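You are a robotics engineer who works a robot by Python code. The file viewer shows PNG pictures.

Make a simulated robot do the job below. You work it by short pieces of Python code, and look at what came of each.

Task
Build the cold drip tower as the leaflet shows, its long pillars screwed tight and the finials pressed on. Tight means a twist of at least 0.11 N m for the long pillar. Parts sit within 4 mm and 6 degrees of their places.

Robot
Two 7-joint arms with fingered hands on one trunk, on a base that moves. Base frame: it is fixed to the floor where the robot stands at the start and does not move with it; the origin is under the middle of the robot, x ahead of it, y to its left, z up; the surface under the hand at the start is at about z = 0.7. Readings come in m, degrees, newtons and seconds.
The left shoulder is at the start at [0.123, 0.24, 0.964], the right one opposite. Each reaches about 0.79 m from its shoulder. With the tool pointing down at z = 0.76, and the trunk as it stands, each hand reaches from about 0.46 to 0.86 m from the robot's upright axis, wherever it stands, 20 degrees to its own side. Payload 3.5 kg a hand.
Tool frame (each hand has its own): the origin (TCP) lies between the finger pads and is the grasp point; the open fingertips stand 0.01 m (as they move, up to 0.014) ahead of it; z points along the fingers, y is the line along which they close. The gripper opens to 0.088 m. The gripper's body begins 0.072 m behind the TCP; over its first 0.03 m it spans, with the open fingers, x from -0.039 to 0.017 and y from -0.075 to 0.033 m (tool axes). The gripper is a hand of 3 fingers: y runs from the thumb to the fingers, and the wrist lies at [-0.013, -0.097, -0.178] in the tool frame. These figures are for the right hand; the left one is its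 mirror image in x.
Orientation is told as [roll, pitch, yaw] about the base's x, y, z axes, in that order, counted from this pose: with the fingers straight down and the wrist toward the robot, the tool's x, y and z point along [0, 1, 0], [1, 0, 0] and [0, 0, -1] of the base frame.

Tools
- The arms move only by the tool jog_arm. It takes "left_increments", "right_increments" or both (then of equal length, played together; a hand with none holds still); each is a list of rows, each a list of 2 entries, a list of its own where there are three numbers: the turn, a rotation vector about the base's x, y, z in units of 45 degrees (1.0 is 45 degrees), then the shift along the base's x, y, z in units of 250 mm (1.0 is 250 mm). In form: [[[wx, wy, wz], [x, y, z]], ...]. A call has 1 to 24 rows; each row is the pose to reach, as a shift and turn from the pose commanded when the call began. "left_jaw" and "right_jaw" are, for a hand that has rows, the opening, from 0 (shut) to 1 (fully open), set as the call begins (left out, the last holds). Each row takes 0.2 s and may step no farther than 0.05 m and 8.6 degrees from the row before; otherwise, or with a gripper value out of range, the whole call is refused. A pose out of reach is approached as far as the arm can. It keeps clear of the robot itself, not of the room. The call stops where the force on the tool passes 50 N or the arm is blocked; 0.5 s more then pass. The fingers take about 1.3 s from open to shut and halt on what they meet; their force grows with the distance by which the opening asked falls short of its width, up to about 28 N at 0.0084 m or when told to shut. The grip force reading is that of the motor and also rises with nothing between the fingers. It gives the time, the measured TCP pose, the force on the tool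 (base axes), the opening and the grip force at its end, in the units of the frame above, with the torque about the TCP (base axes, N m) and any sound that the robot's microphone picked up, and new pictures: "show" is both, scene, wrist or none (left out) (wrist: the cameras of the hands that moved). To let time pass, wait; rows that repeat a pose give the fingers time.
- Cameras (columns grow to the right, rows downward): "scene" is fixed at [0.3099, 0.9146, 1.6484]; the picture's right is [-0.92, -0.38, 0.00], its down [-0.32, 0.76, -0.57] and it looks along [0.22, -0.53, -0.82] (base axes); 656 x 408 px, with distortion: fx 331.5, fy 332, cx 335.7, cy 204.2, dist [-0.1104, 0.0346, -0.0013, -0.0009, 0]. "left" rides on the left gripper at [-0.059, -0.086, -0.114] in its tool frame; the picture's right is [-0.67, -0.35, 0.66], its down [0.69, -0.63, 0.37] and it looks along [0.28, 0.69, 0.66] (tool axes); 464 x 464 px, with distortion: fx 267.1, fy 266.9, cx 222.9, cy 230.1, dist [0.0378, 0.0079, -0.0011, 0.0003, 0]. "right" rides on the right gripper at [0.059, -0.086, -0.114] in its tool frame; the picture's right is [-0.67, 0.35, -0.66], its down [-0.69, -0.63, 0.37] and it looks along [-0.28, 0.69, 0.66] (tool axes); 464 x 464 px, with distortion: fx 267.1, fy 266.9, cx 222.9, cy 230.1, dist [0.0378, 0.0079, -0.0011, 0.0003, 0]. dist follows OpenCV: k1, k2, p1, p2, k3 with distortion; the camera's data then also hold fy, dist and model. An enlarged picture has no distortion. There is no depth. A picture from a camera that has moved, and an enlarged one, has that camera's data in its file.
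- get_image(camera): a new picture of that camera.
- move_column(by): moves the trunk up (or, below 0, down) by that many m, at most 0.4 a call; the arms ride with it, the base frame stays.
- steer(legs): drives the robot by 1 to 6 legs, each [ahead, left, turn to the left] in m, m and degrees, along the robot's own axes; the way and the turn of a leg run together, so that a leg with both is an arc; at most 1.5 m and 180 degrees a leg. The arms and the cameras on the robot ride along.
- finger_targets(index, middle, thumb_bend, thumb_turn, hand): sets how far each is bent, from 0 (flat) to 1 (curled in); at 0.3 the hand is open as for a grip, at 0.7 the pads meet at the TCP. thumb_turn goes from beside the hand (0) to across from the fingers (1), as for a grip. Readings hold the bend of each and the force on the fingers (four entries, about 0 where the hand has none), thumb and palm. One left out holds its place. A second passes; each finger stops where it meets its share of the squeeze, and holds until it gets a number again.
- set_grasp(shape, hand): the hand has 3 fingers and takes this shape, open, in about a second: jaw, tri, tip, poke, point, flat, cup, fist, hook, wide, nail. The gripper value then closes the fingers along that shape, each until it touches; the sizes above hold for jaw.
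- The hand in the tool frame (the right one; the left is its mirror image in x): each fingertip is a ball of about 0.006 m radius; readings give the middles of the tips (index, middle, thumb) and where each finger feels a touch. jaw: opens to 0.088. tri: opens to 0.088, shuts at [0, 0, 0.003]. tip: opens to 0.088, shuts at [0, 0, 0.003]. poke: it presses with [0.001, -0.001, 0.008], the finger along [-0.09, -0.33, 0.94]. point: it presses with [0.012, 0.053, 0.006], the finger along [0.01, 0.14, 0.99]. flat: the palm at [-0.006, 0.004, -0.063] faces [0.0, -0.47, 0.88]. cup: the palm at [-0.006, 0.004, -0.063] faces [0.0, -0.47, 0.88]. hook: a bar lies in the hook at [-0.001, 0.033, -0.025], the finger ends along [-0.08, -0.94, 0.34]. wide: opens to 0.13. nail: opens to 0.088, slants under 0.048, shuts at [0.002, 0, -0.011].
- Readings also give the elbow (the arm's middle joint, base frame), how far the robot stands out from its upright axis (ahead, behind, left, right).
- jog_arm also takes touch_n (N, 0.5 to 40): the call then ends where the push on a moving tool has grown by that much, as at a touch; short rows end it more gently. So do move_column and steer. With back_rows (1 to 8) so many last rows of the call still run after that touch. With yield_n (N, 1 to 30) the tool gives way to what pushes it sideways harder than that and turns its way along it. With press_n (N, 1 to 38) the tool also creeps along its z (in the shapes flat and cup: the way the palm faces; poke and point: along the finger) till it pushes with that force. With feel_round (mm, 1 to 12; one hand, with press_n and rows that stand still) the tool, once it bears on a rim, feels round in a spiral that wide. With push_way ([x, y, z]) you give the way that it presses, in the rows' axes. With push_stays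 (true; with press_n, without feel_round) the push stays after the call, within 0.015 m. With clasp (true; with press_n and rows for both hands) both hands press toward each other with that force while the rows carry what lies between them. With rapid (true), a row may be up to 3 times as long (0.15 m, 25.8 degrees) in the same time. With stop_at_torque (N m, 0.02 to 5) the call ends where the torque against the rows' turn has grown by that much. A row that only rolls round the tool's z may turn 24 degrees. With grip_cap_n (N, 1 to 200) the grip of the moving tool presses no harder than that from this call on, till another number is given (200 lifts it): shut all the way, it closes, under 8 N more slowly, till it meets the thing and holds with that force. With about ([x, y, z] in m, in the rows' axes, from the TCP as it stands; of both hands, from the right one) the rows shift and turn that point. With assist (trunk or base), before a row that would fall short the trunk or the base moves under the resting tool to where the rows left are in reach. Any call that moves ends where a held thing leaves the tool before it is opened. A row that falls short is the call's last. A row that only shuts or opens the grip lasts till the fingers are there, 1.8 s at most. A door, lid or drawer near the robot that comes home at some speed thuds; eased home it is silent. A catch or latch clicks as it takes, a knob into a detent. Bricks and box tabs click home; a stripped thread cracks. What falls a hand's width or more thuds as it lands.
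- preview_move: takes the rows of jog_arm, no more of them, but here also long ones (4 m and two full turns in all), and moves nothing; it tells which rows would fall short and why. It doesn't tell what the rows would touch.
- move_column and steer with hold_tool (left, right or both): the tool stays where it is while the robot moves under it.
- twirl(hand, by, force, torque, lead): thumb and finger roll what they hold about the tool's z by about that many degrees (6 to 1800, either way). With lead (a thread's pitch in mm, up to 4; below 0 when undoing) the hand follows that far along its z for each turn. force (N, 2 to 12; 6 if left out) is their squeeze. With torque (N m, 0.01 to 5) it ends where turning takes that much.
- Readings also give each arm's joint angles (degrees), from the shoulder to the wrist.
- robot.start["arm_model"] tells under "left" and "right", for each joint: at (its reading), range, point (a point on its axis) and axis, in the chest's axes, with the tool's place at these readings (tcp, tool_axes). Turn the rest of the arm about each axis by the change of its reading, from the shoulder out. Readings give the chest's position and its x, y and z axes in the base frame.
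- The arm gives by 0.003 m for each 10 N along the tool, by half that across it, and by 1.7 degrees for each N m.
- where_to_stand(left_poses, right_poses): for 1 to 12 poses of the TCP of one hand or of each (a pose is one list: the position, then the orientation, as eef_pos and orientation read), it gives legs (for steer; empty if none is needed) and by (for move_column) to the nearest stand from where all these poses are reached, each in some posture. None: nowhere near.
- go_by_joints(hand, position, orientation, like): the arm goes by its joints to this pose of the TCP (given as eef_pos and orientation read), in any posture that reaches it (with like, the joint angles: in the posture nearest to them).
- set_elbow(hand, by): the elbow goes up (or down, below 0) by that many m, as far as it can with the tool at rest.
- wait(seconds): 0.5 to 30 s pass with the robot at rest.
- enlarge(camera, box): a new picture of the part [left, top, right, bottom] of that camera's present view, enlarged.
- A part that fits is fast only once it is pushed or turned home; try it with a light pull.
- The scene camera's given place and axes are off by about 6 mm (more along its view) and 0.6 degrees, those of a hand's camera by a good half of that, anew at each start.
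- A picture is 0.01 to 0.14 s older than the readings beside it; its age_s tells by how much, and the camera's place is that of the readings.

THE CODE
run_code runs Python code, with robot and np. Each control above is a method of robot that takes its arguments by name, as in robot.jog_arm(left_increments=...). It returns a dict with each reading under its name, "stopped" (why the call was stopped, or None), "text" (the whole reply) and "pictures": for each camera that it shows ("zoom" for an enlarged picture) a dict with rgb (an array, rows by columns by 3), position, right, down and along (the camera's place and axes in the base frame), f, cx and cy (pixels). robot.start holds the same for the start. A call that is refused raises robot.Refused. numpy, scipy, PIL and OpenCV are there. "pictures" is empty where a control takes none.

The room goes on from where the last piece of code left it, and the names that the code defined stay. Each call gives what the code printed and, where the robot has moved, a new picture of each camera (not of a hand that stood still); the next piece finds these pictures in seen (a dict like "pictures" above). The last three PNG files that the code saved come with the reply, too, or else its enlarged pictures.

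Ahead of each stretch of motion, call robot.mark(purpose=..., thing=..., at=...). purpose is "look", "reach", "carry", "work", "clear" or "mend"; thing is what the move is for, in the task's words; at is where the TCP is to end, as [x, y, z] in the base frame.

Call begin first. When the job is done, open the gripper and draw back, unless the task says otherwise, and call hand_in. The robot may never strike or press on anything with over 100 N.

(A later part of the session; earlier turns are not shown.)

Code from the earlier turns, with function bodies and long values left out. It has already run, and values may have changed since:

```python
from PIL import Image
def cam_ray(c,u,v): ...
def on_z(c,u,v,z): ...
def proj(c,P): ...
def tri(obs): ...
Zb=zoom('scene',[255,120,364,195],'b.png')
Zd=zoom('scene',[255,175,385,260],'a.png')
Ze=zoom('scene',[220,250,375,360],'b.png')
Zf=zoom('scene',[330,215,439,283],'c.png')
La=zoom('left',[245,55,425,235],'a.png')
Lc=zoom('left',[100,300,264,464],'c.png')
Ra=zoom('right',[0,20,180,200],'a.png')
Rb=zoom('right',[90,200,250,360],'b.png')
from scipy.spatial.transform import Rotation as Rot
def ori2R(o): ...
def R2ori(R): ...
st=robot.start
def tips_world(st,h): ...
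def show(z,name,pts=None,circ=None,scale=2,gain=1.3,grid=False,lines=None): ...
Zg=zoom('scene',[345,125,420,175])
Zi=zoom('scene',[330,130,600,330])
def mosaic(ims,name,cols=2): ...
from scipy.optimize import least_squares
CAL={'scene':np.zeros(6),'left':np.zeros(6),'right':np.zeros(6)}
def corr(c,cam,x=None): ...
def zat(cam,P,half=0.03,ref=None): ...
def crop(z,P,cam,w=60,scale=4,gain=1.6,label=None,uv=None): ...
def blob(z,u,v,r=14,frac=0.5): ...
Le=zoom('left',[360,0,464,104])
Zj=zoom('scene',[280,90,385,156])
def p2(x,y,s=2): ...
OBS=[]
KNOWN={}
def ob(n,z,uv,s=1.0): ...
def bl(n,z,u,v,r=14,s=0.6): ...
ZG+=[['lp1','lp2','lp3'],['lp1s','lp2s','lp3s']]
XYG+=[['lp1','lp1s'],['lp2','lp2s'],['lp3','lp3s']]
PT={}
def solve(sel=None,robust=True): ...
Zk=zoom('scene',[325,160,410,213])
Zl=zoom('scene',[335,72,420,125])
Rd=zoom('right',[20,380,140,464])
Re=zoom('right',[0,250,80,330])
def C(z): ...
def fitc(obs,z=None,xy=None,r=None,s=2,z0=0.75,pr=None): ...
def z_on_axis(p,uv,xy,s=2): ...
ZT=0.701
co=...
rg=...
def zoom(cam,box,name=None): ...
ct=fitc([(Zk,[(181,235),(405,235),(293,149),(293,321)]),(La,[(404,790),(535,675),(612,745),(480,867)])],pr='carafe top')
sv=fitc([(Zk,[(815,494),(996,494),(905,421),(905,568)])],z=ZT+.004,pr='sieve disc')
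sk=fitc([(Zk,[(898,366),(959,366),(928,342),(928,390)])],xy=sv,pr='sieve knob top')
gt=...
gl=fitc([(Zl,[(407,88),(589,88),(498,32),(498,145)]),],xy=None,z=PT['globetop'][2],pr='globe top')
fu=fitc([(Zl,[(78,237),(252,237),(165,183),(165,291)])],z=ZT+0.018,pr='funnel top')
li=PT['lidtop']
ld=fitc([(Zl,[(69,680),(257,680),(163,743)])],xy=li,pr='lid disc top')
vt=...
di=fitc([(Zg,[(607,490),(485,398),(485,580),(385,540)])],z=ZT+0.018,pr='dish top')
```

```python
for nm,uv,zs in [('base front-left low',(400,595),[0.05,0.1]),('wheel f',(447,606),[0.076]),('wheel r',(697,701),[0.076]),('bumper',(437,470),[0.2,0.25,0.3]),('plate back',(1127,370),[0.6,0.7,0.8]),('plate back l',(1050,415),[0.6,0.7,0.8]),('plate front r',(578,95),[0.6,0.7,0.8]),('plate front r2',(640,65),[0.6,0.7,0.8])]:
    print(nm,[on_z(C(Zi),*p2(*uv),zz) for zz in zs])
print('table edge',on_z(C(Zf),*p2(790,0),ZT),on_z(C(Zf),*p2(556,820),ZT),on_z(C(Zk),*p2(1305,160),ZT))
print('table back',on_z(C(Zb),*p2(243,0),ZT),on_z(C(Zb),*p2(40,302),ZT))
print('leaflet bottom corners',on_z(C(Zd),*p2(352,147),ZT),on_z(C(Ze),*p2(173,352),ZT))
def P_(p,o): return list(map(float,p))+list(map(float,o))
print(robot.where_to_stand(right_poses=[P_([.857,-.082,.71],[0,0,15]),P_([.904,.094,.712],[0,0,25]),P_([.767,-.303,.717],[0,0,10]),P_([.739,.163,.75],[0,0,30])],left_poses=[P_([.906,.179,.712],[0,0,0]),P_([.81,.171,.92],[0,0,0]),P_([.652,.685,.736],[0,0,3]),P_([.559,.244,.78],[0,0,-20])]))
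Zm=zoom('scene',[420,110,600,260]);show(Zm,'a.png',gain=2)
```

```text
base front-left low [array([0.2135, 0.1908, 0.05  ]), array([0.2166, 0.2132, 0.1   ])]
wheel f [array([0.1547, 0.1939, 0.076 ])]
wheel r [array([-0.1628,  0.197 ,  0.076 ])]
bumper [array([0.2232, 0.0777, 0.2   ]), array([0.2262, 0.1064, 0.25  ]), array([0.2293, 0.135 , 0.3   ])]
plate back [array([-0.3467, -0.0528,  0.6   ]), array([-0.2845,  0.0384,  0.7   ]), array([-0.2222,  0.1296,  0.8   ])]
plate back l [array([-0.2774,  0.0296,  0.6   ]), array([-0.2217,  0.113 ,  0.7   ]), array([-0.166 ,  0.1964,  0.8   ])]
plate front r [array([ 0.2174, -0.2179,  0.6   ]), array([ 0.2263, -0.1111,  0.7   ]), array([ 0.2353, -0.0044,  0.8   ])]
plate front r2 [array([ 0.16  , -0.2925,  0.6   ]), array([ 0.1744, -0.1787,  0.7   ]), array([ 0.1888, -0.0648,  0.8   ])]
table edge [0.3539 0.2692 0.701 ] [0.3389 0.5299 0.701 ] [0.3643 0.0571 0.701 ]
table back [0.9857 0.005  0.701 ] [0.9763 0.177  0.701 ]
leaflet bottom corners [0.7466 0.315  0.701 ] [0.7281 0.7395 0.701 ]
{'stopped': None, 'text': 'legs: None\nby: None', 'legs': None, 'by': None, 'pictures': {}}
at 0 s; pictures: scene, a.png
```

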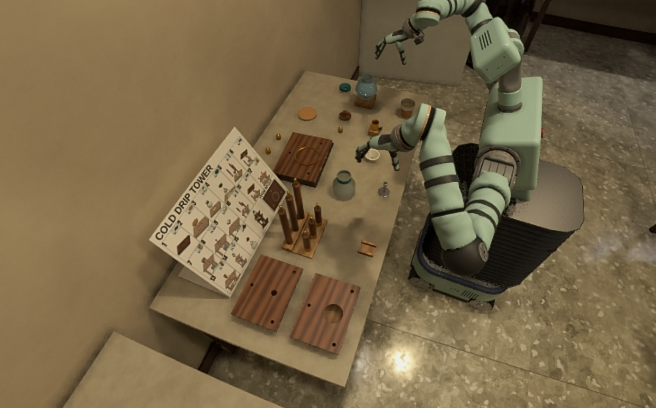

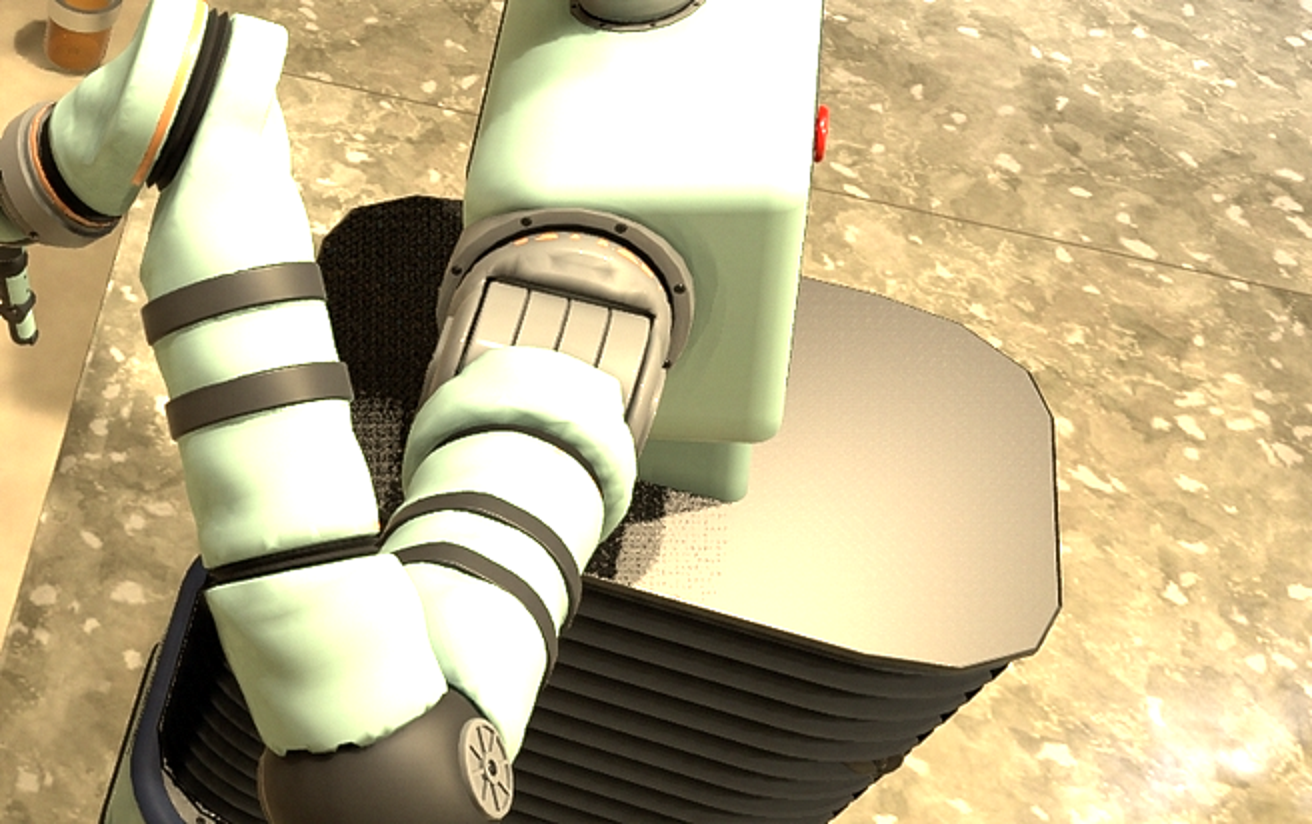

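```python
AM=robot.start['arm_model']
def rotm(a,t):
    K=np.array([[0,-a[2],a[1]],[a[2],0,-a[0]],[-a[1],a[0],0]]);return np.eye(3)+np.sin(t)*K+(1-np.cos(t))*K@K
MOD={}
for h in AM:
    m=AM[h];ax=np.array(m['axis']);ax/=np.linalg.norm(ax,axis=1)[:,None]
    T=np.array(m['tool_axes']).T;U,_,Vt=np.linalg.svd(T)
    MOD[h]=dict(q0=np.radians(m['at']),lo=np.radians(np.array(m['range'])[:,0]),hi=np.radians(np.array(m['range'])[:,1]),pt=np.array(m['point']),ax=ax,tcp=np.array(m['tcp']),T=U@Vt)
def chest(st): return np.array(st['chest position']),np.array(st['chest axes']).T
def fk(h,q,ch):
    m=MOD[h];R=ch[1].copy();t=ch[0].copy();pts=[];axs=[]
    for i in range(7):
        pts.append(R@m['pt'][i]+t);axs.append(R@m['ax'][i])
        Ri=rotm(m['ax'][i],q[i]-m['q0'][i]);t=t+R@(m['pt'][i]-Ri@m['pt'][i]);R=R@Ri
    return R@m['tcp']+t,R@m['T'],np.array(pts),np.array(axs)
def ik(h,p,R,ch,q,it=80,center=0.02):
    m=MOD[h];q=np.array(q,float)
    for k in range(it):
        P,T,pts,axs=fk(h,q,ch)
        e=np.r_[p-P,0.2*Rot.from_matrix(R@T.T).as_rotvec()]
        if np.linalg.norm(e)<2e-4 and k>3: break
        J=np.r_[np.cross(axs,P-pts).T,0.2*axs.T]
        n=np.linalg.norm(e)
        if n>0.05: e=e*0.05/n
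        W=np.ones(7)
        for _ in range(2):
            Jw=J*W;dq=W*(Jw.T@np.linalg.solve(Jw@Jw.T+1e-4*np.eye(6),e))
            bad=((q+dq>m['hi']-.03)&(dq>0))|((q+dq<m['lo']+.03)&(dq<0))
            if not bad.any(): break
            W[bad]=0
        q=np.clip(q+dq,m['lo']+.03,m['hi']-.03)
    P,T,pts,axs=fk(h,q,ch)
    return q,np.linalg.norm(p-P),np.degrees(Rot.from_matrix(R@T.T).magnitude()),pts
ch0=chest(st)
for h in MOD:
    P,T,pts,axs=fk(h,MOD[h]['q0'],ch0);print(h,P,R2ori(T));print(pts);print(np.linalg.norm(np.diff(pts,axis=0),axis=1))
    print((pts[5:]-P)@T)
tg=[('right','coaster',[.857,-.082,.71],[0,0,15]),('right','fin1',[.904,.094,.712],[0,0,25]),('right','fin1t',[.904,.094,.712],[0,-15,0]),('left','fin2',[.906,.179,.712],[0,0,0]),('left','fin2t',[.906,.179,.712],[0,-15,0]),
('right','funnel',[.767,-.303,.717],[0,0,0]),('right','centre',[.739,.163,.75],[0,0,30]),('left','back pillar',[.81,.171,.92],[0,0,0]),('left','back short',[.81,.171,1.03],[0,0,0]),('left','topshelf',[.652,.685,.736],[0,0,3]),('left','carafe',[.559,.244,.78],[0,0,-20]),('left','shelf place',[.79,.17,1.05],[0,0,6]),('right','lid',[.739,.163,1.18],[0,0,30]),('left','lid',[.739,.163,1.18],[0,0,-10]),('right','sieve',[.424,.194,.75],[0,0,60]),('right','glass',[.461,-.24,.76],[0,0,30])]
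for d in [(0.085,0.0),(0.085,0.08),(0.085,0.15)]:
    ch=(ch0[0]+[d[0],d[1],0],ch0[1]);print(d)
    for h,n,p,o in tg:
        q,e,ea,pts=ik(h,np.array(p),ori2R(o),ch,MOD[h]['q0'],150)
        print('  ',h,n,round(e*1000,1),round(ea,1),np.round(np.degrees(q)),np.round(pts[3],2))
```

```text
left [0.4274 0.327  0.9998] [-0.0066 -0.1415  0.0253]
[[0.1179 0.1722 0.9653]
 [0.123  0.2394 0.964 ]
 [0.1317 0.3282 0.9782]
 [0.1723 0.5302 1.0314]
 [0.2326 0.4825 1.0887]
 [0.3301 0.3396 1.1775]
 [0.3632 0.3397 1.1336]]
[0.0674 0.0904 0.2128 0.0959 0.1944 0.055 ]
[[ 0.0126 -0.0969 -0.1779]
 [ 0.0127 -0.0638 -0.1339]]
right [ 0.5401 -0.1636  0.9958] [ 0.0167 -0.1437 -0.0713]
[[ 0.1179 -0.1738  0.9653]
 [ 0.1432 -0.2313  0.9897]
 [ 0.1923 -0.2978  1.0262]
 [ 0.3257 -0.4334  1.1215]
 [ 0.3785 -0.3579  1.1484]
 [ 0.4427 -0.1762  1.1734]
 [ 0.476  -0.1762  1.1296]]
[0.0674 0.0903 0.2128 0.096  0.1944 0.055 ]
[[-0.0127 -0.0969 -0.1778]
 [-0.0127 -0.0637 -0.1339]]
(0.085, 0.0)
   right coaster 0.0 0.0 [ 101.   33.  -80.   50. -122.   54. -162.] [ 0.53 -0.27  0.94]
   right fin1 58.4 10.8 [  97.   13.  -59.   39. -147.   50. -164.] [ 0.52 -0.17  0.9 ]
   right fin1t 35.4 5.8 [ 106.    5.  -90.   27. -148.   46. -117.] [ 0.5  -0.12  0.92]
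   left fin2 178.6 23.4 [-64. 143.  78.  87.  61. -30.  77.] [0.41 0.43 1.05]
   left fin2t 233.4 24.1 [-64. 143.  87.  90.  40. -33.  93.] [0.41 0.43 1.05]
   right funnel 0.0 0.0 [  94.   74.  -85.   90. -131.   52. -139.] [ 0.44 -0.46  0.99]
   right centre 0.2 0.0 [ 111.   11.  -81.   54. -131.   63. -152.] [ 0.52 -0.14  0.96]
   left back pillar 152.2 21.8 [-64. 145. 118.  79.  89. -80.  74.] [0.42 0.42 1.07]
   left back short 187.0 28.7 [-64. 144. 134.  69.  93. -96.  74.] [0.41 0.42 1.07]
   left topshelf 0.0 0.0 [ 49.  62.  34.  43.  77. -91. -14.] [0.36 0.49 0.87]
   left carafe 0.1 0.0 [ 48.  94. -28. 139.  81. -69.  69.] [0.31 0.53 0.98]
   left shelf place 203.1 30.8 [ -64.  145.  144.   72.   92. -109.   85.] [0.41 0.42 1.08]
   right lid 94.0 31.1 [ 153.   21.  -76.   25. -112.   82. -166.] [ 0.44 -0.14  1.19]
   left lid 138.6 23.4 [-15. 144.  64.  59. 140. -84.  54.] [0.35 0.4  1.18]
   right sieve 0.0 0.0 [ 117.   13.  -87.  112. -150.   75. -124.] [ 0.52 -0.14  1.  ]
   right glass 22.6 6.5 [ -64.  109.   71.  141. -120.   42. -154.] [ 0.26 -0.52  1.06]
(0.085, 0.08)
   right coaster 0.1 0.0 [  98.   44.  -80.   56. -117.   51. -168.] [ 0.52 -0.25  0.95]
   right fin1 41.2 13.0 [ 108.   20.  -95.   32. -109.   38. -159.] [ 0.53 -0.11  0.95]
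   right fin1t 9.6 0.2 [ 108.    6. -112.   18. -113.   39. -128.] [ 0.51 -0.05  0.93]
   left fin2 401.6 43.2 [-64. 143. 115.  97.  62. -61.  76.] [0.41 0.51 1.07]
   left fin2t 332.7 33.1 [-64. 142. 100. 100.  40. -47.  94.] [0.41 0.51 1.06]
   right funnel 0.0 0.0 [  92.   80.  -86.   83. -117.   43. -153.] [ 0.41 -0.4   0.99]
   right centre 0.0 0.0 [ 108.   28.  -83.   73. -133.   63. -147.] [ 0.53 -0.15  0.97]
   left back pillar 202.2 26.0 [-27. 145.  52.  82. 105. -51.  82.] [0.38 0.48 1.15]
   left back short 158.2 22.3 [-42. 145.  87.  76. 107. -76.  80.] [0.4  0.48 1.12]
   left topshelf 0.0 0.0 [ 35.  57.  30.  72.  82. -94.   9.] [0.32 0.56 0.82]
   left carafe 0.0 0.0 [-25. 145.  38. 135.  61. -41. 105.] [0.38 0.48 1.15]
   left shelf place 199.2 27.8 [-32. 140.  77.  77. 112. -79.  89.] [0.37 0.5  1.14]
   right lid 83.9 27.3 [ 149.   38.  -75.   47. -113.   87. -165.] [ 0.46 -0.15  1.19]
   left lid 196.3 32.3 [-40. 145. 115.  62. 113. -99.  74.] [0.39 0.48 1.14]
   right sieve 0.0 0.0 [ 114.   26.  -89.  129. -155.   77. -122.] [ 0.53 -0.13  1.  ]
   right glass 15.3 1.9 [  12.  145.  -34.  142.  -74.  -15. -170.] [ 0.28 -0.35  1.19]
(0.085, 0.15)
   right coaster 3.8 2.1 [ 109.   51. -110.   60.  -90.   32. -165.] [ 0.51 -0.2   1.  ]
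   right fin1 62.0 14.6 [ 112.   28. -107.   35.  -90.   33. -166.] [ 0.53 -0.08  0.98]
   right fin1t 0.0 0.0 [ 101.   22.  -81.   39. -149.   49. -129.] [ 0.53 -0.07  0.92]
   left fin2 336.4 38.6 [-64. 143. 102.  93.  64. -41.  80.] [0.41 0.58 1.06]
   left fin2t 250.4 28.6 [-64. 143.  82. 101.  25. -34. 109.] [0.41 0.58 1.05]
   right funnel 2.9 1.9 [ 109.   81. -116.   76.  -90.   26. -163.] [ 0.41 -0.32  1.03]
   right centre 0.0 0.0 [ 106.   40.  -83.   84. -133.   61. -148.] [ 0.53 -0.15  0.98]
   left back pillar 243.0 30.9 [-24. 145.  57.  87.  99. -54.  94.] [0.37 0.55 1.16]
   left back short 284.3 36.2 [-21. 140.  59.  81. 110. -66.  90.] [0.36 0.57 1.15]
   left topshelf 0.0 0.0 [ 28.  59.  22.  89.  83. -91.  24.] [0.29 0.64 0.82]
   left carafe 47.6 6.8 [-64. 145.  92. 133.  74. -75. 102.] [0.42 0.57 1.06]
   left shelf place 295.8 39.8 [ -64.  141.  127.   80.   96. -102.  106.] [0.4  0.59 1.08]
   right lid 117.3 31.7 [ 152.   54.  -84.   59. -106.   83. -164.] [ 0.43 -0.16  1.2 ]
   left lid 243.3 38.0 [-20. 145.  81.  64. 123. -84.  77.] [0.36 0.54 1.17]
   right sieve 0.0 0.0 [ 105.   39.  -85.  141. -160.   82. -130.] [ 0.53 -0.14  0.97]
   right glass 0.0 0.0 [  28.  143.  -56.  137. -121.  -17. -134.] [ 0.24 -0.3   1.19]
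at 0 s; pictures: none, as the robot has not moved
```

```python
def wristpt(h,p,R): return np.array(p)+R@np.array([0.0127 if h=='left' else -0.0127,-0.0969,-0.1779])
def ikb(h,p,R,ch,q,sw=None,wq=0.0):
    m=MOD[h];p=np.array(p,float);q=np.clip(q,m['lo']+.021,m['hi']-.021);qi=q.copy()
    def f(q):
        P,T,pts,axs=fk(h,q,ch)
        r=[P-p,0.2*Rot.from_matrix(T@R.T).as_rotvec(),wq*(q-qi)]
        if sw is not None: r.append([0.01*(q[2]-sw)])
        return np.concatenate(r)
    def jac(q):
        P,T,pts,axs=fk(h,q,ch)
        J=[np.cross(axs,P-pts).T,0.2*axs.T,wq*np.eye(7)]
        if sw is not None: J.append(0.01*np.eye(7)[2:3])
        return np.vstack(J)
    s=least_squares(f,q,jac,bounds=(m['lo']+.02,m['hi']-.02),max_nfev=60)
    P,T,pts,axs=fk(h,s.x,ch)
    return s.x,np.linalg.norm(p-P),np.degrees(Rot.from_matrix(R@T.T).magnitude()),pts
seed={'left':np.radians([80,35,30,60,110,-60,40]),'right':np.radians([95,35,-70,60,-125,60,-150])}
for d in [(0.09,0.08)]:
    ch=(ch0[0]+[d[0],d[1],0],ch0[1]);print(d)
    for h,n,p,o in tg:
        sh=fk(h,MOD[h]['q0'],ch)[2][1]
        print('  ',h,n,'dist %.3f'%np.linalg.norm(wristpt(h,p,ori2R(o))-sh))
        for sw in ([0,45,90] if h=='left' else [0,-45,-90]):
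            q,e,ea,pts=ikb(h,np.array(p),ori2R(o),ch,seed[h],np.radians(sw))
            print('       ',round(e*1000,1),round(ea,1),np.round(np.degrees(q)),np.round(pts[3],2))
```

```text
(0.09, 0.08)
   right coaster dist 0.544
        1.2 0.7 [  90.   43.  -62.   59. -134.   60. -171.] [ 0.51 -0.25  0.91]
        0.4 0.3 [  91.   43.  -65.   58. -131.   59. -171.] [ 0.51 -0.25  0.92]
        0.0 0.0 [ 102.   45.  -90.   58. -110.   46. -163.] [ 0.52 -0.25  0.96]
   right fin1 dist 0.627
        23.1 7.2 [ 106.   15.  -87.   27. -108.   42. -171.] [ 0.53 -0.09  0.94]
        23.1 7.0 [ 107.   15.  -93.   27. -101.   40. -171.] [ 0.53 -0.09  0.94]
        23.1 6.9 [ 109.   15. -100.   26.  -93.   38. -171.] [ 0.53 -0.09  0.95]
   right fin1t dist 0.594
        2.7 0.5 [ 104.   -1.  -51.    4. -163.   40. -144.] [ 0.5  -0.02  0.93]
        1.9 0.3 [ 103.    1.  -55.    9. -163.   44. -142.] [ 0.5  -0.03  0.92]
        1.8 0.3 [ 105.    3.  -90.   11. -131.   42. -136.] [ 0.51 -0.03  0.92]
   left fin2 dist 0.614
        2.5 0.6 [100.  10.   0.  11.  20. -59.  33.] [0.53 0.25 0.93]
        2.5 0.6 [102.   6.  45.  11. -22. -57.  27.] [0.53 0.25 0.93]
        2.4 0.6 [105.   4.  90.  11. -65. -53.  23.] [0.53 0.25 0.93]
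   left fin2t dist 0.578
        0.0 0.0 [ 79.   7.  -0.  48.  10. -62.  38.] [0.49 0.27 0.83]
        0.0 0.0 [ 86. -10.  45.  48. -19. -54.  12.] [0.48 0.2  0.84]
        0.0 0.0 [102. -16.  90.  49. -45. -40. -10.] [0.48 0.16 0.89]
   right funnel dist 0.476
        0.5 0.3 [  60.   70.  -34.   84. -139.   67. -171.] [ 0.39 -0.4   0.9 ]
        0.0 0.0 [  66.   74.  -45.   84. -133.   62. -166.] [ 0.4  -0.4   0.92]
        0.0 0.0 [  94.   81.  -90.   85. -116.   41. -151.] [ 0.41 -0.4   1.  ]
   right centre dist 0.502
        0.3 0.2 [  90.   19.  -51.   74. -163.   86. -170.] [ 0.52 -0.14  0.88]
        0.0 0.0 [  90.   19.  -51.   74. -163.   86. -169.] [ 0.52 -0.14  0.88]
        0.0 0.0 [ 113.   28.  -90.   75. -128.   58. -142.] [ 0.54 -0.15  0.99]
   left back pillar dist 0.535
        0.0 0.0 [  93.   12.   -0.   71.   53. -132.   67.] [0.52 0.27 0.9 ]
        0.0 0.0 [ 104.  -14.   45.   72.   -2. -117.   30.] [0.49 0.16 0.92]
        0.8 0.2 [123. -22.  83.  72. -37. -95.   8.] [0.46 0.11 0.99]
   left back short dist 0.573
        0.0 0.0 [ 111.   16.   -0.   57.   60. -137.   70.] [0.53 0.27 1.  ]
        0.0 0.0 [ 119.   -4.   45.   57.    5. -126.   40.] [0.51 0.18 1.01]
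        0.0 0.0 [ 137.  -12.   90.   58.  -45. -101.   15.] [0.47 0.13 1.07]
   left topshelf dist 0.508
        0.0 0.0 [ 23.  84.   0.  73. 105. -60.   7.] [0.28 0.61 0.93]
        0.0 0.0 [  44.   46.   45.   74.   71. -109.    5.] [0.36 0.52 0.79]
        0.0 0.0 [  81.   30.   90.   75.   18. -117.  -33.] [0.49 0.42 0.85]
   left carafe dist 0.261
        0.0 0.0 [  44.   24.   -3.  141.  103. -163.   93.] [0.37 0.41 0.72]
        0.4 0.2 [  44.   23.   -3.  141.  102. -163.   92.] [0.37 0.4  0.71]
        0.8 0.3 [  44.   23.   -3.  141.  102. -163.   92.] [0.37 0.4  0.71]
   left shelf place dist 0.567
        0.0 0.0 [ 112.   15.   -0.   60.   66. -149.   84.] [0.53 0.26 1.01]
        0.0 0.0 [ 121.   -6.   45.   61.    3. -132.   47.] [0.5  0.17 1.02]
        0.0 0.0 [ 140.  -14.   90.   61.  -49. -103.   21.] [0.45 0.12 1.08]
   right lid dist 0.620
        25.0 12.0 [ 155.   31.  -91.   50.  -95.   81. -171.] [ 0.45 -0.11  1.2 ]
        25.0 12.0 [ 155.   31.  -93.   50.  -93.   80. -171.] [ 0.45 -0.11  1.2 ]
        24.9 12.0 [ 156.   31.  -95.   50.  -90.   79. -171.] [ 0.44 -0.11  1.21]
   left lid dist 0.599
        0.0 0.0 [ 132.   21.   -0.   44.   84. -156.   78.] [0.5  0.26 1.12]
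        0.0 0.0 [ 138.    5.   45.   45.   26. -149.   52.] [0.48 0.2  1.12]
        0.0 0.0 [ 153.   -1.   90.   45.  -36. -122.   24.] [0.44 0.16 1.16]
   right sieve dist 0.304
        0.8 0.4 [  99.   24.  -77.  129. -163.   93. -140.] [ 0.53 -0.15  0.92]
        0.4 0.2 [ 100.   24.  -78.  129. -163.   92. -139.] [ 0.53 -0.14  0.92]
        0.0 0.0 [ 116.   26.  -90.  129. -155.   77. -119.] [ 0.54 -0.13  1.01]
   right glass dist 0.217
        10.8 3.0 [  15.  146.  -38.  143.  -85.  -16. -160.] [ 0.28 -0.34  1.19]
        10.7 3.0 [  15.  146.  -38.  143.  -86.  -16. -160.] [ 0.28 -0.34  1.19]
        10.6 3.0 [  15.  146.  -39.  143.  -86.  -16. -159.] [ 0.28 -0.34  1.2 ]
at 0 s; pictures: none, as the robot has not moved
```

```python
from scipy.spatial.transform import Slerp
ST=dict(st)
def upd(r):
    for k,v in r.items():
        if k not in('pictures','text'): ST[k]=v
    return r
def pose(h): return np.array(ST[h+'_eef_pos'],float),ori2R(ST[h+'_orientation'])
def curve(p0,R0_,wps,blend=0.05):
    """wps: list of (pos, ori or None). returns dense samples with rounded corners"""
    ps=[np.array(p0,float)];Rs=[R0_]
    for w in wps:
        ps.append(np.array(w[0],float));o=w[1]
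        Rs.append(Rs[-1] if o is None else (np.array(o) if np.shape(o)==(3,3) else ori2R(o)))
    ps=np.array(ps);n=len(ps)-1
    ang=[Rot.from_matrix(Rs[i+1]@Rs[i].T).magnitude() for i in range(n)]
    L=np.array([max(np.linalg.norm(ps[i+1]-ps[i]),ang[i]*0.33,1e-6) for i in range(n)])
    S=np.r_[0,np.cumsum(L)];s=np.linspace(0,S[-1],600)
    rv=np.array([Rot.from_matrix(R@Rs[0].T).as_rotvec() for R in Rs]);X=np.c_[ps,rv]
    Y=np.stack([np.interp(s,S,X[:,k]) for k in range(6)],1)
    for i in range(1,n):
        b=min(blend,L[i-1]*.5,L[i]*.5)
        m=(s>S[i]-b)&(s<S[i]+b);t=((s[m]-(S[i]-b))/(2*b))[:,None]
        A=X[i]+(X[i-1]-X[i])*b/L[i-1];B=X[i]+(X[i+1]-X[i])*b/L[i]
        Y[m]=(1-t)**2*A+2*t*(1-t)*X[i]+t**2*B
    return Y
def rows_for(Y,step=0.04,n=None,ease=True):
    d=np.maximum(np.linalg.norm(np.diff(Y[:,:3],axis=0),axis=1),0.33*np.linalg.norm(np.diff(Y[:,3:],axis=0),axis=1))
    S=np.r_[0,np.cumsum(d+1e-12)]
    if n is None:
        n=int(np.ceil(S[-1]/step))+(2 if ease and S[-1]>1.5*step else 0);n=max(1,min(n,24))
    v=np.ones(n)
    if ease and n>=5: v[0]=.55;v[-1]=.35;v[-2]=.7
    elif ease and n>=3: v[-1]=.6
    t=np.cumsum(v)/v.sum()*S[-1]
    return np.stack([np.interp(t,S,Y[:,k]) for k in range(6)],1)
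def plan(h,wps,step=0.04,blend=0.05,n=None,ease=True):
    p,R=pose(h);Y=curve(p,R,wps,blend);Q=rows_for(Y,step,n,ease)
    return [[list(map(float,q[3:]/np.radians(45))),list(map(float,(q[:3]-p)/0.25))] for q in Q]
def abs_rows(h,rows):
    p,R=pose(h)
    return [(p+np.array(r[1])*.25,Rot.from_rotvec(np.array(r[0])*np.radians(45)).as_matrix()@R) for r in rows]
def brief(r,hs=('left','right')):
    print('t',r.get('time'),'stopped:',r.get('stopped'))
    for h in hs:
        if h+'_eef_pos' in r:
            print(' ',h,r[h+'_eef_pos'],r[h+'_orientation'],'F',r[h+'_wrist_force'],'M',r[h+'_moment'],'open',r[h+'_opening'],'gf',r[h+'_gripper_force'])
            print('     q',r[h+'_joint angles'],'elb',r[h+'_elbow'],'ff',r[h+'_finger forces'])
    std=('time','left_','right_','trunk','robot x','stands','chest')
    for l in r['text'].split('\n'):
        if not l.startswith(std): print('  >',l)
def mkrows(left=None,right=None,step=0.04,blend=0.05,ease=True,n=None):
    a={}
    for h,w in(('left',left),('right',right)):
        if w: a[h]=plan(h,w,step,blend,n,ease)
    N=max(len(v) for v in a.values())
    for h,w in(('left',left),('right',right)):
        if w and len(a[h])<N: a[h]=plan(h,w,step,blend,N,ease)
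    return {h+'_increments':v for h,v in a.items()}
def prev(left=None,right=None,**k):
    r=robot.preview_move(**mkrows(left,right,**k));print(r['text']);return r
def go(left=None,right=None,step=0.04,blend=0.05,ease=True,n=None,hold=0,quiet=False,**kw):
    a=mkrows(left,right,step,blend,ease,n)
    for k in a: a[k]=a[k]+[a[k][-1]]*hold
    r=upd(robot.jog_arm(**a,**kw))
    if not quiet: brief(r,[k.split('_')[0] for k in a])
    return r
r=prev(left=[([.75,.18,.85],[0,-14,-10]),([.816,.079,.73],None)])
print(r.keys())
r=prev(right=[([.75,-.05,.85],[0,-15,5]),([.814,-.006,.73],None)])
for h,p,o in [('left',[.906,.179,.712],[0,0,0]),('left',[.906,.179,.712],[0,-14,-10]),('right',[.904,.094,.712],[0,-15,5]),('right',[.739,.163,1.19],[0,0,10])]:
    print(robot.where_to_stand(**{h+'_poses':[P_(p,o)]})['text'])
```

```text
every row is in reach
left fingertips at the last pose, as now bent (base frame): [[0.86, 0.066, 0.742], [0.864, 0.079, 0.741], [0.766, 0.087, 0.718]]
dict_keys(['stopped', 'text', 'every row is in reach', 'left fingertips at the last pose, as now bent (base frame)', 'pictures'])
every row is in reach
right fingertips at the last pose, as now bent (base frame): [[0.86, 0.003, 0.743], [0.862, -0.011, 0.742], [0.765, -0.011, 0.718]]
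legs: [[0.15, 0.0, 0.0], [0.0, 0.0, -30.0]]
by: 0.0
legs: [[0.15, 0.0, 0.0], [0.0, 0.0, -15.0]]
by: 0.0
legs: [[0.15, 0.075, 0.0], [0.0, 0.0, 15.0]]
by: 0.0
legs: [[0.15, 0.15, 0.0], [0.0, 0.0, 15.0]]
by: 0.2
at 0 s; pictures: scene
```

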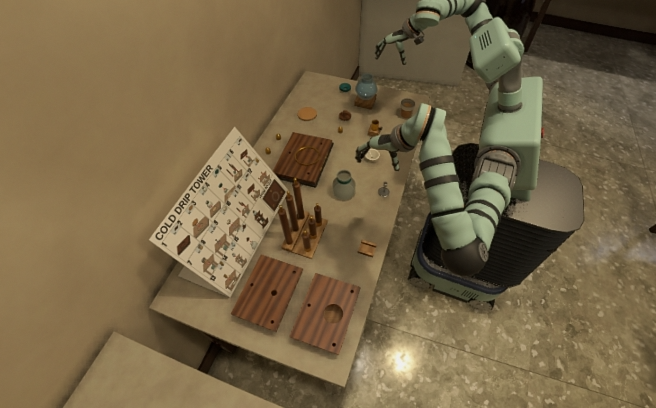

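```python
robot.mark(purpose='reach',thing='finial',at=[0.906,0.179,0.712])
r=upd(robot.steer(legs=[[0.09,0.10,0.0]]))
brief(r);print(r['robot x, y, heading'],r['chest position'],r['chest axes'],r['stands out'])
```

```text
t 1.7 stopped: None
  left [0.5213, 0.4305, 0.9954] [-0.3, 0.2, 0.2] F [0.2, -0.2, 0.0] M [-0.03, -0.01, -0.01] open 0.0877 gf 0.0
     q [15.2, 100.3, 51.4, 126.9, 135.4, -114.4, 85.3] elb [0.2578, 0.6321, 1.0304] ff [0.0, 0.1, 0.0, 0.0, 0.1, 0.0]
  right [0.635, -0.0591, 0.9915] [-0.1, 0.3, 0.0] F [-0.3, -0.1, 0.7] M [0.0, 0.05, -0.03] open 0.0877 gf 0.1
     q [133.0, 77.9, -77.5, 117.0, -124.9, 101.9, -141.7] elb [0.4161, -0.334, 1.1241] ff [0.0, 0.1, 0.1, 0.1, 0.0, 0.0]
[0.0887, 0.103, 0.2] [0.1754, 0.1025, 0.9787] [[0.9279, 0.0011, -0.3729], [-0.0019, 1.0, -0.0015], [0.3729, 0.0021, 0.9279]] [0.61, 0.26, 0.6, 0.494]
at 2 s; pictures: scene, right, left
```

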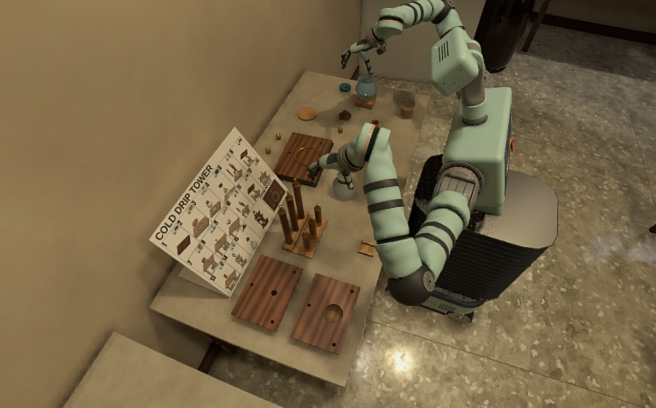

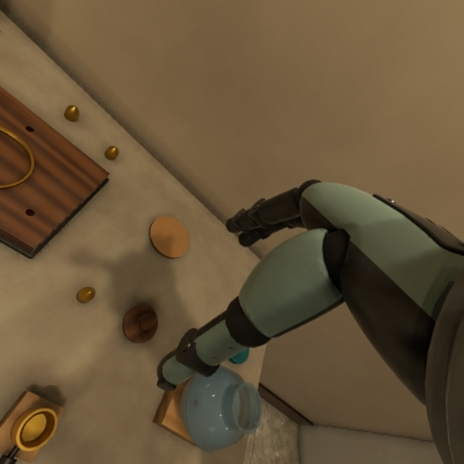

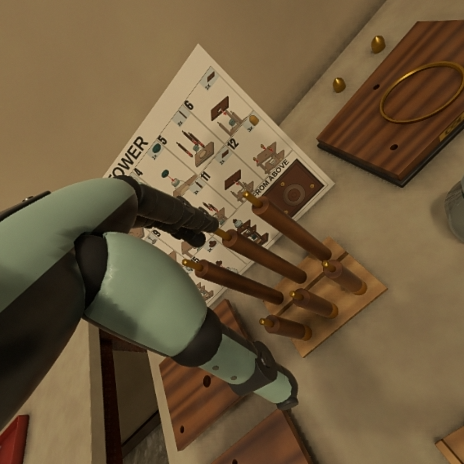

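```python
def show2(z,name=None,pts=None,circ=None,**k):
    return show(C(z),name,pts,circ,**k)
L1a=zoom('left',[310,20,464,174]);L1b=zoom('left',[175,180,375,380]);R1a=zoom('right',[0,95,140,235]);R1b=zoom('right',[60,200,200,340])
nm=['h_b','h_r','h_l','c_fr','c_nr','c_nl','c_fl','lp1','lp2','lp3','sp1','sp2','sp3','lp1s','lp2s','lp3s','sp1s','sp2s','sp3s','rk1','coaster','lidtop','fin3t','lf1','lf2']
P=np.array([PT[n] for n in nm])
mosaic([show2(L1a,None,P),show2(L1b,None,P)],'a.png');mosaic([show2(R1a,None,P),show2(R1b,None,P)],'b.png')
```

```text
at 2 s; pictures: a.png, b.png
```

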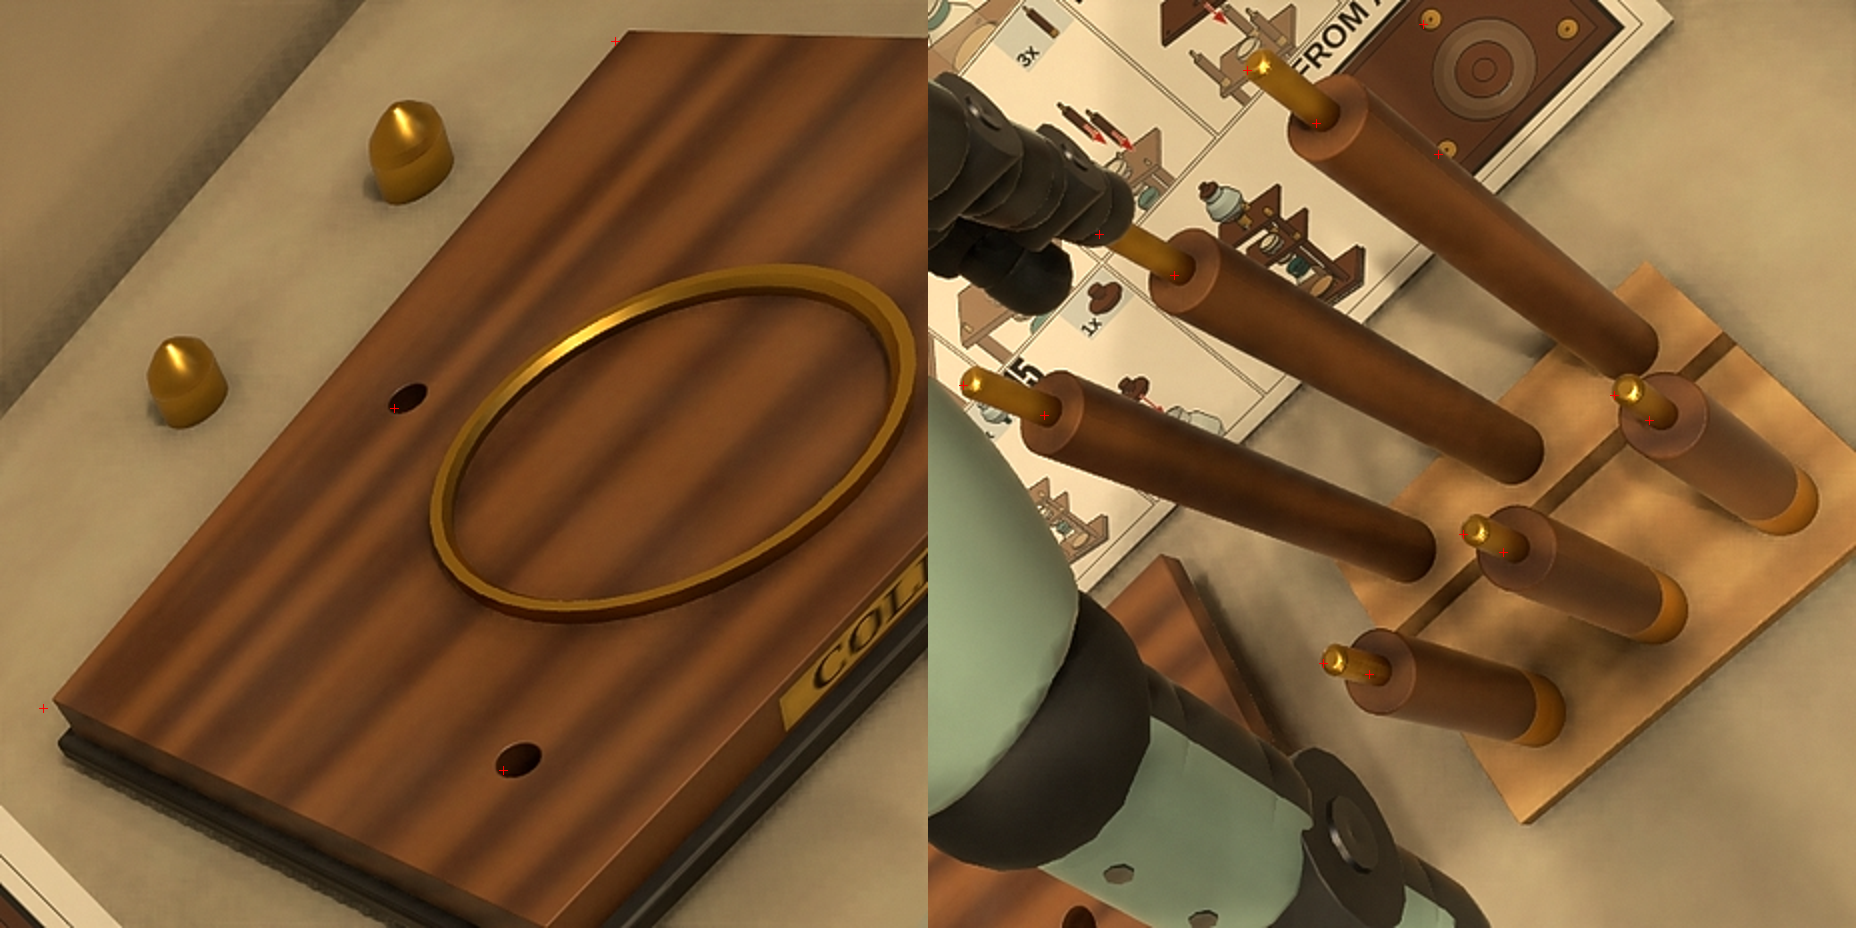

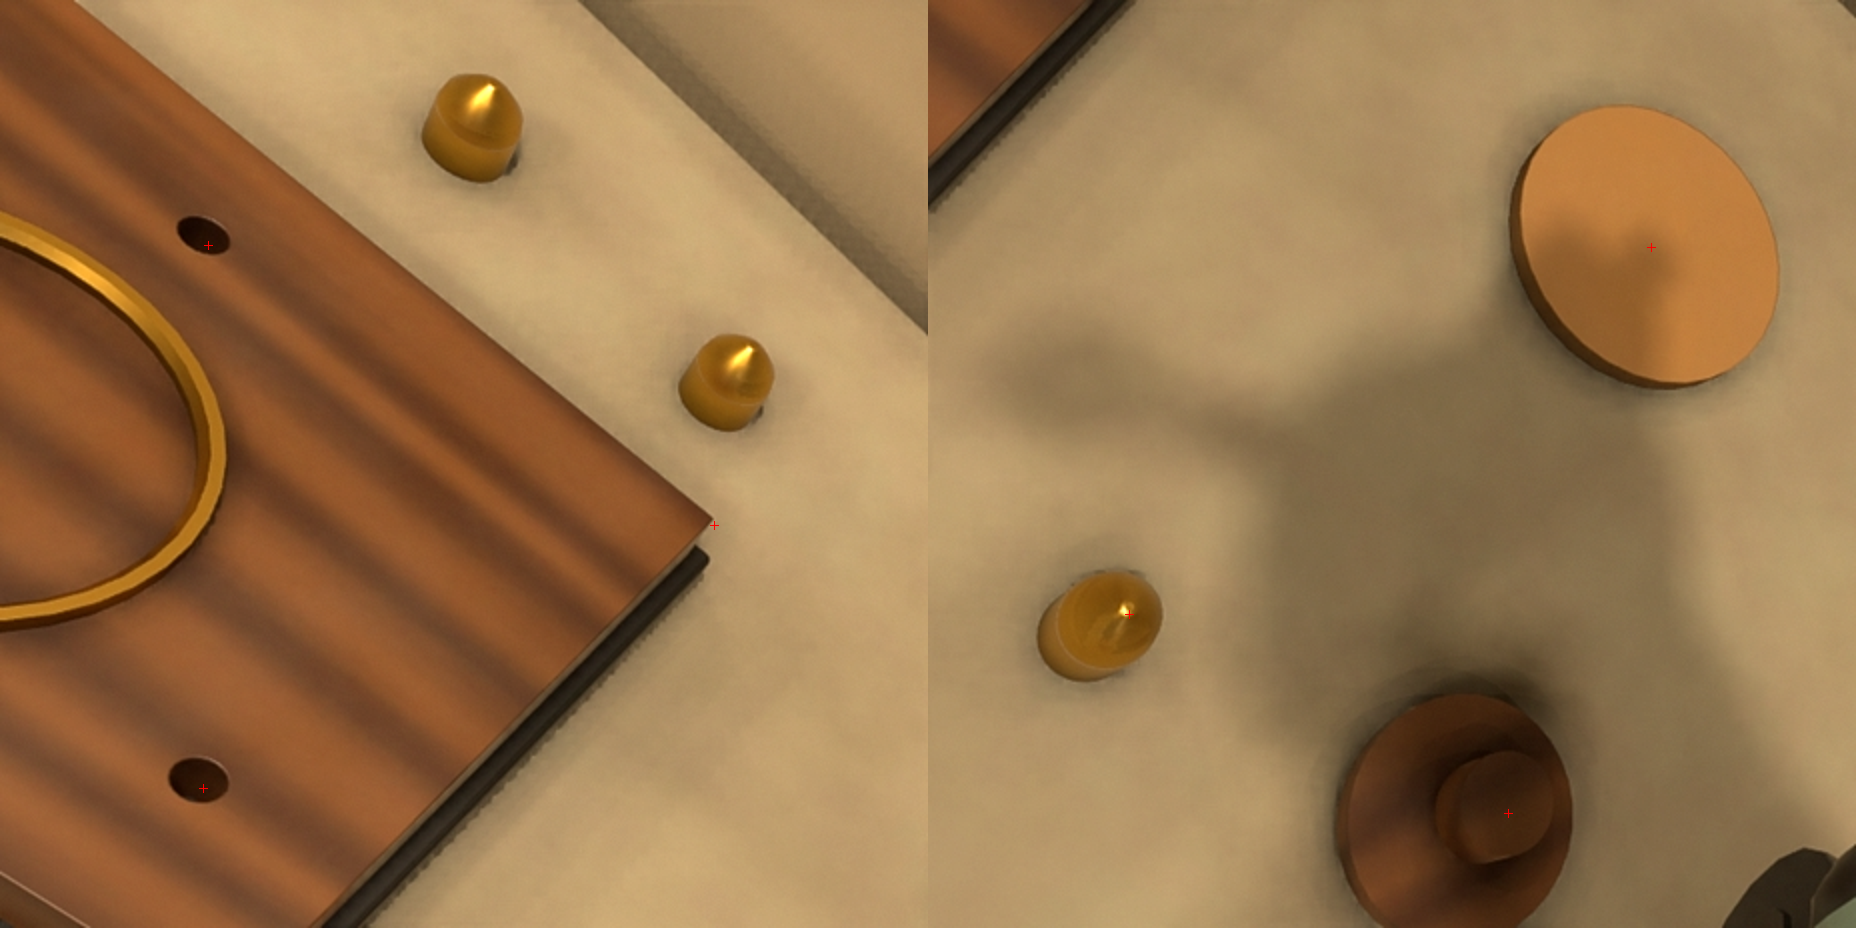

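```python
POSE_S=[.0007]*3+[.003]*3
def solve(sel=None,robust=True):
    global POSEC
    names=sorted({o[0] for o in OBS})
    for n in names:
        if n in PT: continue
        if n in KNOWN and np.all(np.isfinite(KNOWN[n][0])): PT[n]=np.array(KNOWN[n][0]);continue
        oo=[(corr(z,z['cam']),u,v) for m,z,u,v,s in OBS if m==n]
        if len({tuple(np.round(o[0]['position'],3)) for o in oo})>1: PT[n]=tri(oo)[0]
    for n in names:
        if n not in PT:
            zz=[PT[m][2] for g in ZG if n in g for m in g if m in PT]
            m,z,u,v,s=[o for o in OBS if o[0]==n][0]
            PT[n]=on_z(corr(z,z['cam']),u,v,np.mean(zz) if zz else 0.8)
    idx={n:18+3*i for i,n in enumerate(names)}
    cams=['scene','left','right']
    pics={}
    for k,o in enumerate(OBS): pics.setdefault(id(o[1]),(o[1],[]))[1].append(k)
    poses={}
    for z,_ in pics.values():
        if z['cam']!='scene' and not z.get('rigid'): poses.setdefault(pk(z),len(poses))
    n0=18+3*len(names)
    x=np.r_[np.concatenate([CAL[c] for c in cams]),np.concatenate([PT[n] for n in names]),np.zeros(6*len(poses))]
    N=len(x);uvs=np.array([[o[2],o[3]] for o in OBS]);sg=np.array([o[4] for o in OBS])
    A=[];b=[]
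    def row(d,rhs,s):
        r=np.zeros(N)
        for k,v in d: r[k]+=v
        A.append(r/s);b.append(rhs/s)
    for k,s in enumerate([.006,.006,.01,.01,.01,.01]+[.004,.004,.006,.006,.006,.006]*2): row([(k,1)],0,s)
    for k in range(n0,N): row([(k,1)],0,POSE_S[(k-n0)%6])
    for n,(p,s) in KNOWN.items():
        if n in idx:
            for a in range(3):
                if np.isfinite(p[a]): row([(idx[n]+a,1)],p[a],s)
    for g in ZG:
        g=[n for n in g if n in idx]
        for n in g[1:]: row([(idx[n]+2,1),(idx[g[0]]+2,-1)],0,0.0001)
    for g in XYG:
        g=[n for n in g if n in idx]
        for n in g[1:]:
            for a in (0,1): row([(idx[n]+a,1),(idx[g[0]]+a,-1)],0,0.0002)
    for n in names:
        for a in range(3): row([(idx[n]+a,1)],PT[n][a],0.3)
    A=np.array(A);b=np.array(b)
    for it in range(8):
        e=np.zeros((len(OBS),2));J=np.zeros((len(OBS),2,N))
        for z,ks in pics.values():
            j=cams.index(z['cam']);xc=x[6*j:6*j+6].copy();q=None
            if j and not z.get('rigid'): q=n0+6*poses[pk(z)];xc=xc+x[q:q+6]
            c=corr(z,z['cam'],xc)
            P=np.array([x[idx[OBS[k][0]]:idx[OBS[k][0]]+3] for k in ks])
            u0=proj(c,P);e[ks]=u0-uvs[ks]
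            for a in range(6):
                d=np.zeros(6);d[a]=1e-6;g=(proj(corr(z,z['cam'],xc+d),P)-u0)/1e-6
                J[ks,:,6*j+a]=g
                if q: J[ks,:,q+a]=g
            for a in range(3):
                d=np.zeros(3);d[a]=1e-6;g=(proj(c,P+d)-u0)/1e-6
                for i,k in enumerate(ks): J[k,:,idx[OBS[k][0]]+a]=g[i]
        rn=np.linalg.norm(e,axis=1)/sg
        w=1/sg/(np.sqrt(1+(rn/2.5)**2) if robust and it>2 else 1)
        JJ=np.r_[(J*w[:,None,None]).reshape(-1,N),A];rr=np.r_[(e*w[:,None]).ravel(),A@x-b]
        Hh=JJ.T@JJ;dx=np.linalg.solve(Hh,-JJ.T@rr);x=x+dx
    for j,c in enumerate(cams): CAL[c]=x[6*j:6*j+6].copy()
    for n in names: PT[n]=x[idx[n]:idx[n]+3].copy()
    POSEC={k:x[n0+6*i:n0+6*i+6].copy() for k,i in poses.items()}
    sd=np.sqrt(np.diag(np.linalg.inv(Hh)))
    for j,c in enumerate(cams): print(c,np.round(CAL[c][:3]*1000,2),np.round(np.degrees(CAL[c][3:]),3),'sd',np.round(sd[6*j:6*j+3]*1000,1))
    print('chi2',round(rr@rr,1),'obs',len(OBS))
    for k,v in list(POSEC.items())[-4:]: print('  pose',k[0],np.array(k[1:]),np.round(v[:3]*1000,1),np.round(np.degrees(v[3:]),2))
    for k,o in enumerate(OBS):
        if rn[k]>3: print(' outlier',k,o[0],o[1]['cam'],e[k])
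    for n in (sel if sel is not None else names): print(n,PT[n],np.round(sd[idx[n]:idx[n]+3]*1000,1))
def pk(z): return (z['cam'],)+tuple(np.round(z['position'],5))
POSEC={}
def C(z):
    x=CAL[z['cam']]
    if z['cam']!='scene' and not z.get('rigid'): x=x+POSEC.get(pk(z),0)
    return corr(z,z['cam'],x)
rig={}
for k,o in enumerate(OBS):
    if o[0][:3] in('L0t','R0t'):
        if o[1]['cam']!='scene':
            zz=rig.setdefault(id(o[1]),dict(o[1],rigid=True));OBS[k]=(o[0]+'r',zz)+o[2:];KNOWN[o[0]+'r']=(KNOWN[o[0]][0],0.0005)
for n in list(KNOWN):
    if not n.endswith('r'): KNOWN[n]=(KNOWN[n][0],0.0013)
bl('h_b',L1a,203,199,20);bl('h_l',L1a,259,380,20);ob('c_fr',L1a,p2(628,31));ob('c_fl',L1a,p2(53,699));ob('c_nl',L1a,p2(544,925),1.5)
bl('h_b',R1a,101,117,22);bl('h_r',R1a,99,390,24);ob('c_fr',R1a,p2(713,519))
ob('coaster',R1b,p2(1650-928,244),1.5);ob('fin3t',R1b,p2(1129-928,609),1.5);ob('lidtop',R1b,p2(1506-928,805),1.5)
for n,uv in dict(lp1=(1260,64),lp3=(971,383),sp1=(1628,390),sp2=(1475,530),sp3=(1334,660),lp1s=(1327,117),lp2s=(1185,270),lp3s=(1053,412),sp1s=(1663,416),sp2s=(1516,548),sp3s=(1381,671),lf1=(1447,150),lf2=(1431,19)).items(): ob(n,L1b,p2(uv[0]-928,uv[1]),1.2)
ob('t_fr',L1b,p2(1162-928,556))
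for n,o in dict(fin1t=[(Zb,(316,157)),(La,(305,111)),(Ra,(514,328)),(L1a,(400,107)),(R1a,(752,346))],fin2t=[(Zb,(200,311)),(La,(154,273)),(Ra,(319,123)),(L1a,(173,342)),(R1a,(493,84))]).items():
    for z_,uv in o: ob(n,z_,p2(*uv),1.3)
ZG.append(['fin1t','fin2t','fin3t'])
solve(['h_b','h_r','h_l','lp1','lp2','lp3','lp1s','sp1','sp2','sp3','sp1s','fin1t','fin2t','fin3t','coaster','lidtop','t_c','m_c','carafetop'])
```

```text
scene [-0.52 -6.01  0.05] [-0.051 -0.006  0.443] sd [2.6 1.9 3.7]
left [ 0.37 -3.48 10.04] [0.101 0.385 0.   ] sd [0.7 0.6 0.9]
right [-1.2  -0.45 -2.39] [0.358 0.078 0.126] sd [0.9 0.8 1.4]
chi2 46.7 obs 131
  pose left [0.3469 0.2714 1.1105] [ 0.6 -0.5 -0.3] [ 0.02  0.15 -0.06]
  pose right [ 0.4602 -0.1036  1.1057] [ 0.2 -0.5 -0.4] [0.19 0.03 0.08]
  pose left [0.436  0.3708 1.1097] [-0.3  0.4  0.2] [-0.01 -0.03  0.05]
  pose right [0.5501 0.0008 1.1072] [0.1 0.  0.3] [-0.03  0.09 -0.03]
h_b [0.8089 0.17   0.7317] [1.9 1.  1.7]
h_r [0.7165 0.0819 0.7317] [1.5 0.9 1.7]
h_l [0.6997 0.2362 0.7317] [1.5 0.8 1.7]
lp1 [0.6465 0.4066 0.922 ] [1.2 0.9 1.1]
lp2 [0.6439 0.4563 0.922 ] [1.2 1.  1.1]
lp3 [0.6412 0.5063 0.922 ] [1.3 1.2 1.1]
lp1s [0.6465 0.4066 0.8953] [1.2 0.9 1.2]
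sp1 [0.5846 0.4036 0.8229] [1.1 0.9 1.3]
sp2 [0.582  0.4533 0.8229] [1.1 1.1 1.3]
sp3 [0.5793 0.503  0.8229] [1.2 1.2 1.3]
sp1s [0.5846 0.4036 0.801 ] [1.1 0.9 1.4]
fin1t [0.9004 0.0926 0.7279] [2.4 1.2 1.8]
fin2t [0.902  0.1763 0.7279] [2.4 1.1 1.8]
fin3t [ 0.6845 -0.038   0.7279] [1.5 1.1 1.8]
coaster [ 0.855  -0.0817  0.7096] [2.4 1.6 2.3]
lidtop [ 0.6975 -0.1259  0.7344] [1.7 1.4 2.1]
t_c [0.602  0.6787 0.7382] [1.6 2.  1.7]
m_c [0.4231 0.6696 0.7379] [1.5 2.  1.7]
carafetop [0.5592 0.2421 0.7899] [1.2 1.  1.9]
at 2 s; pictures: none, as the robot has not moved
```

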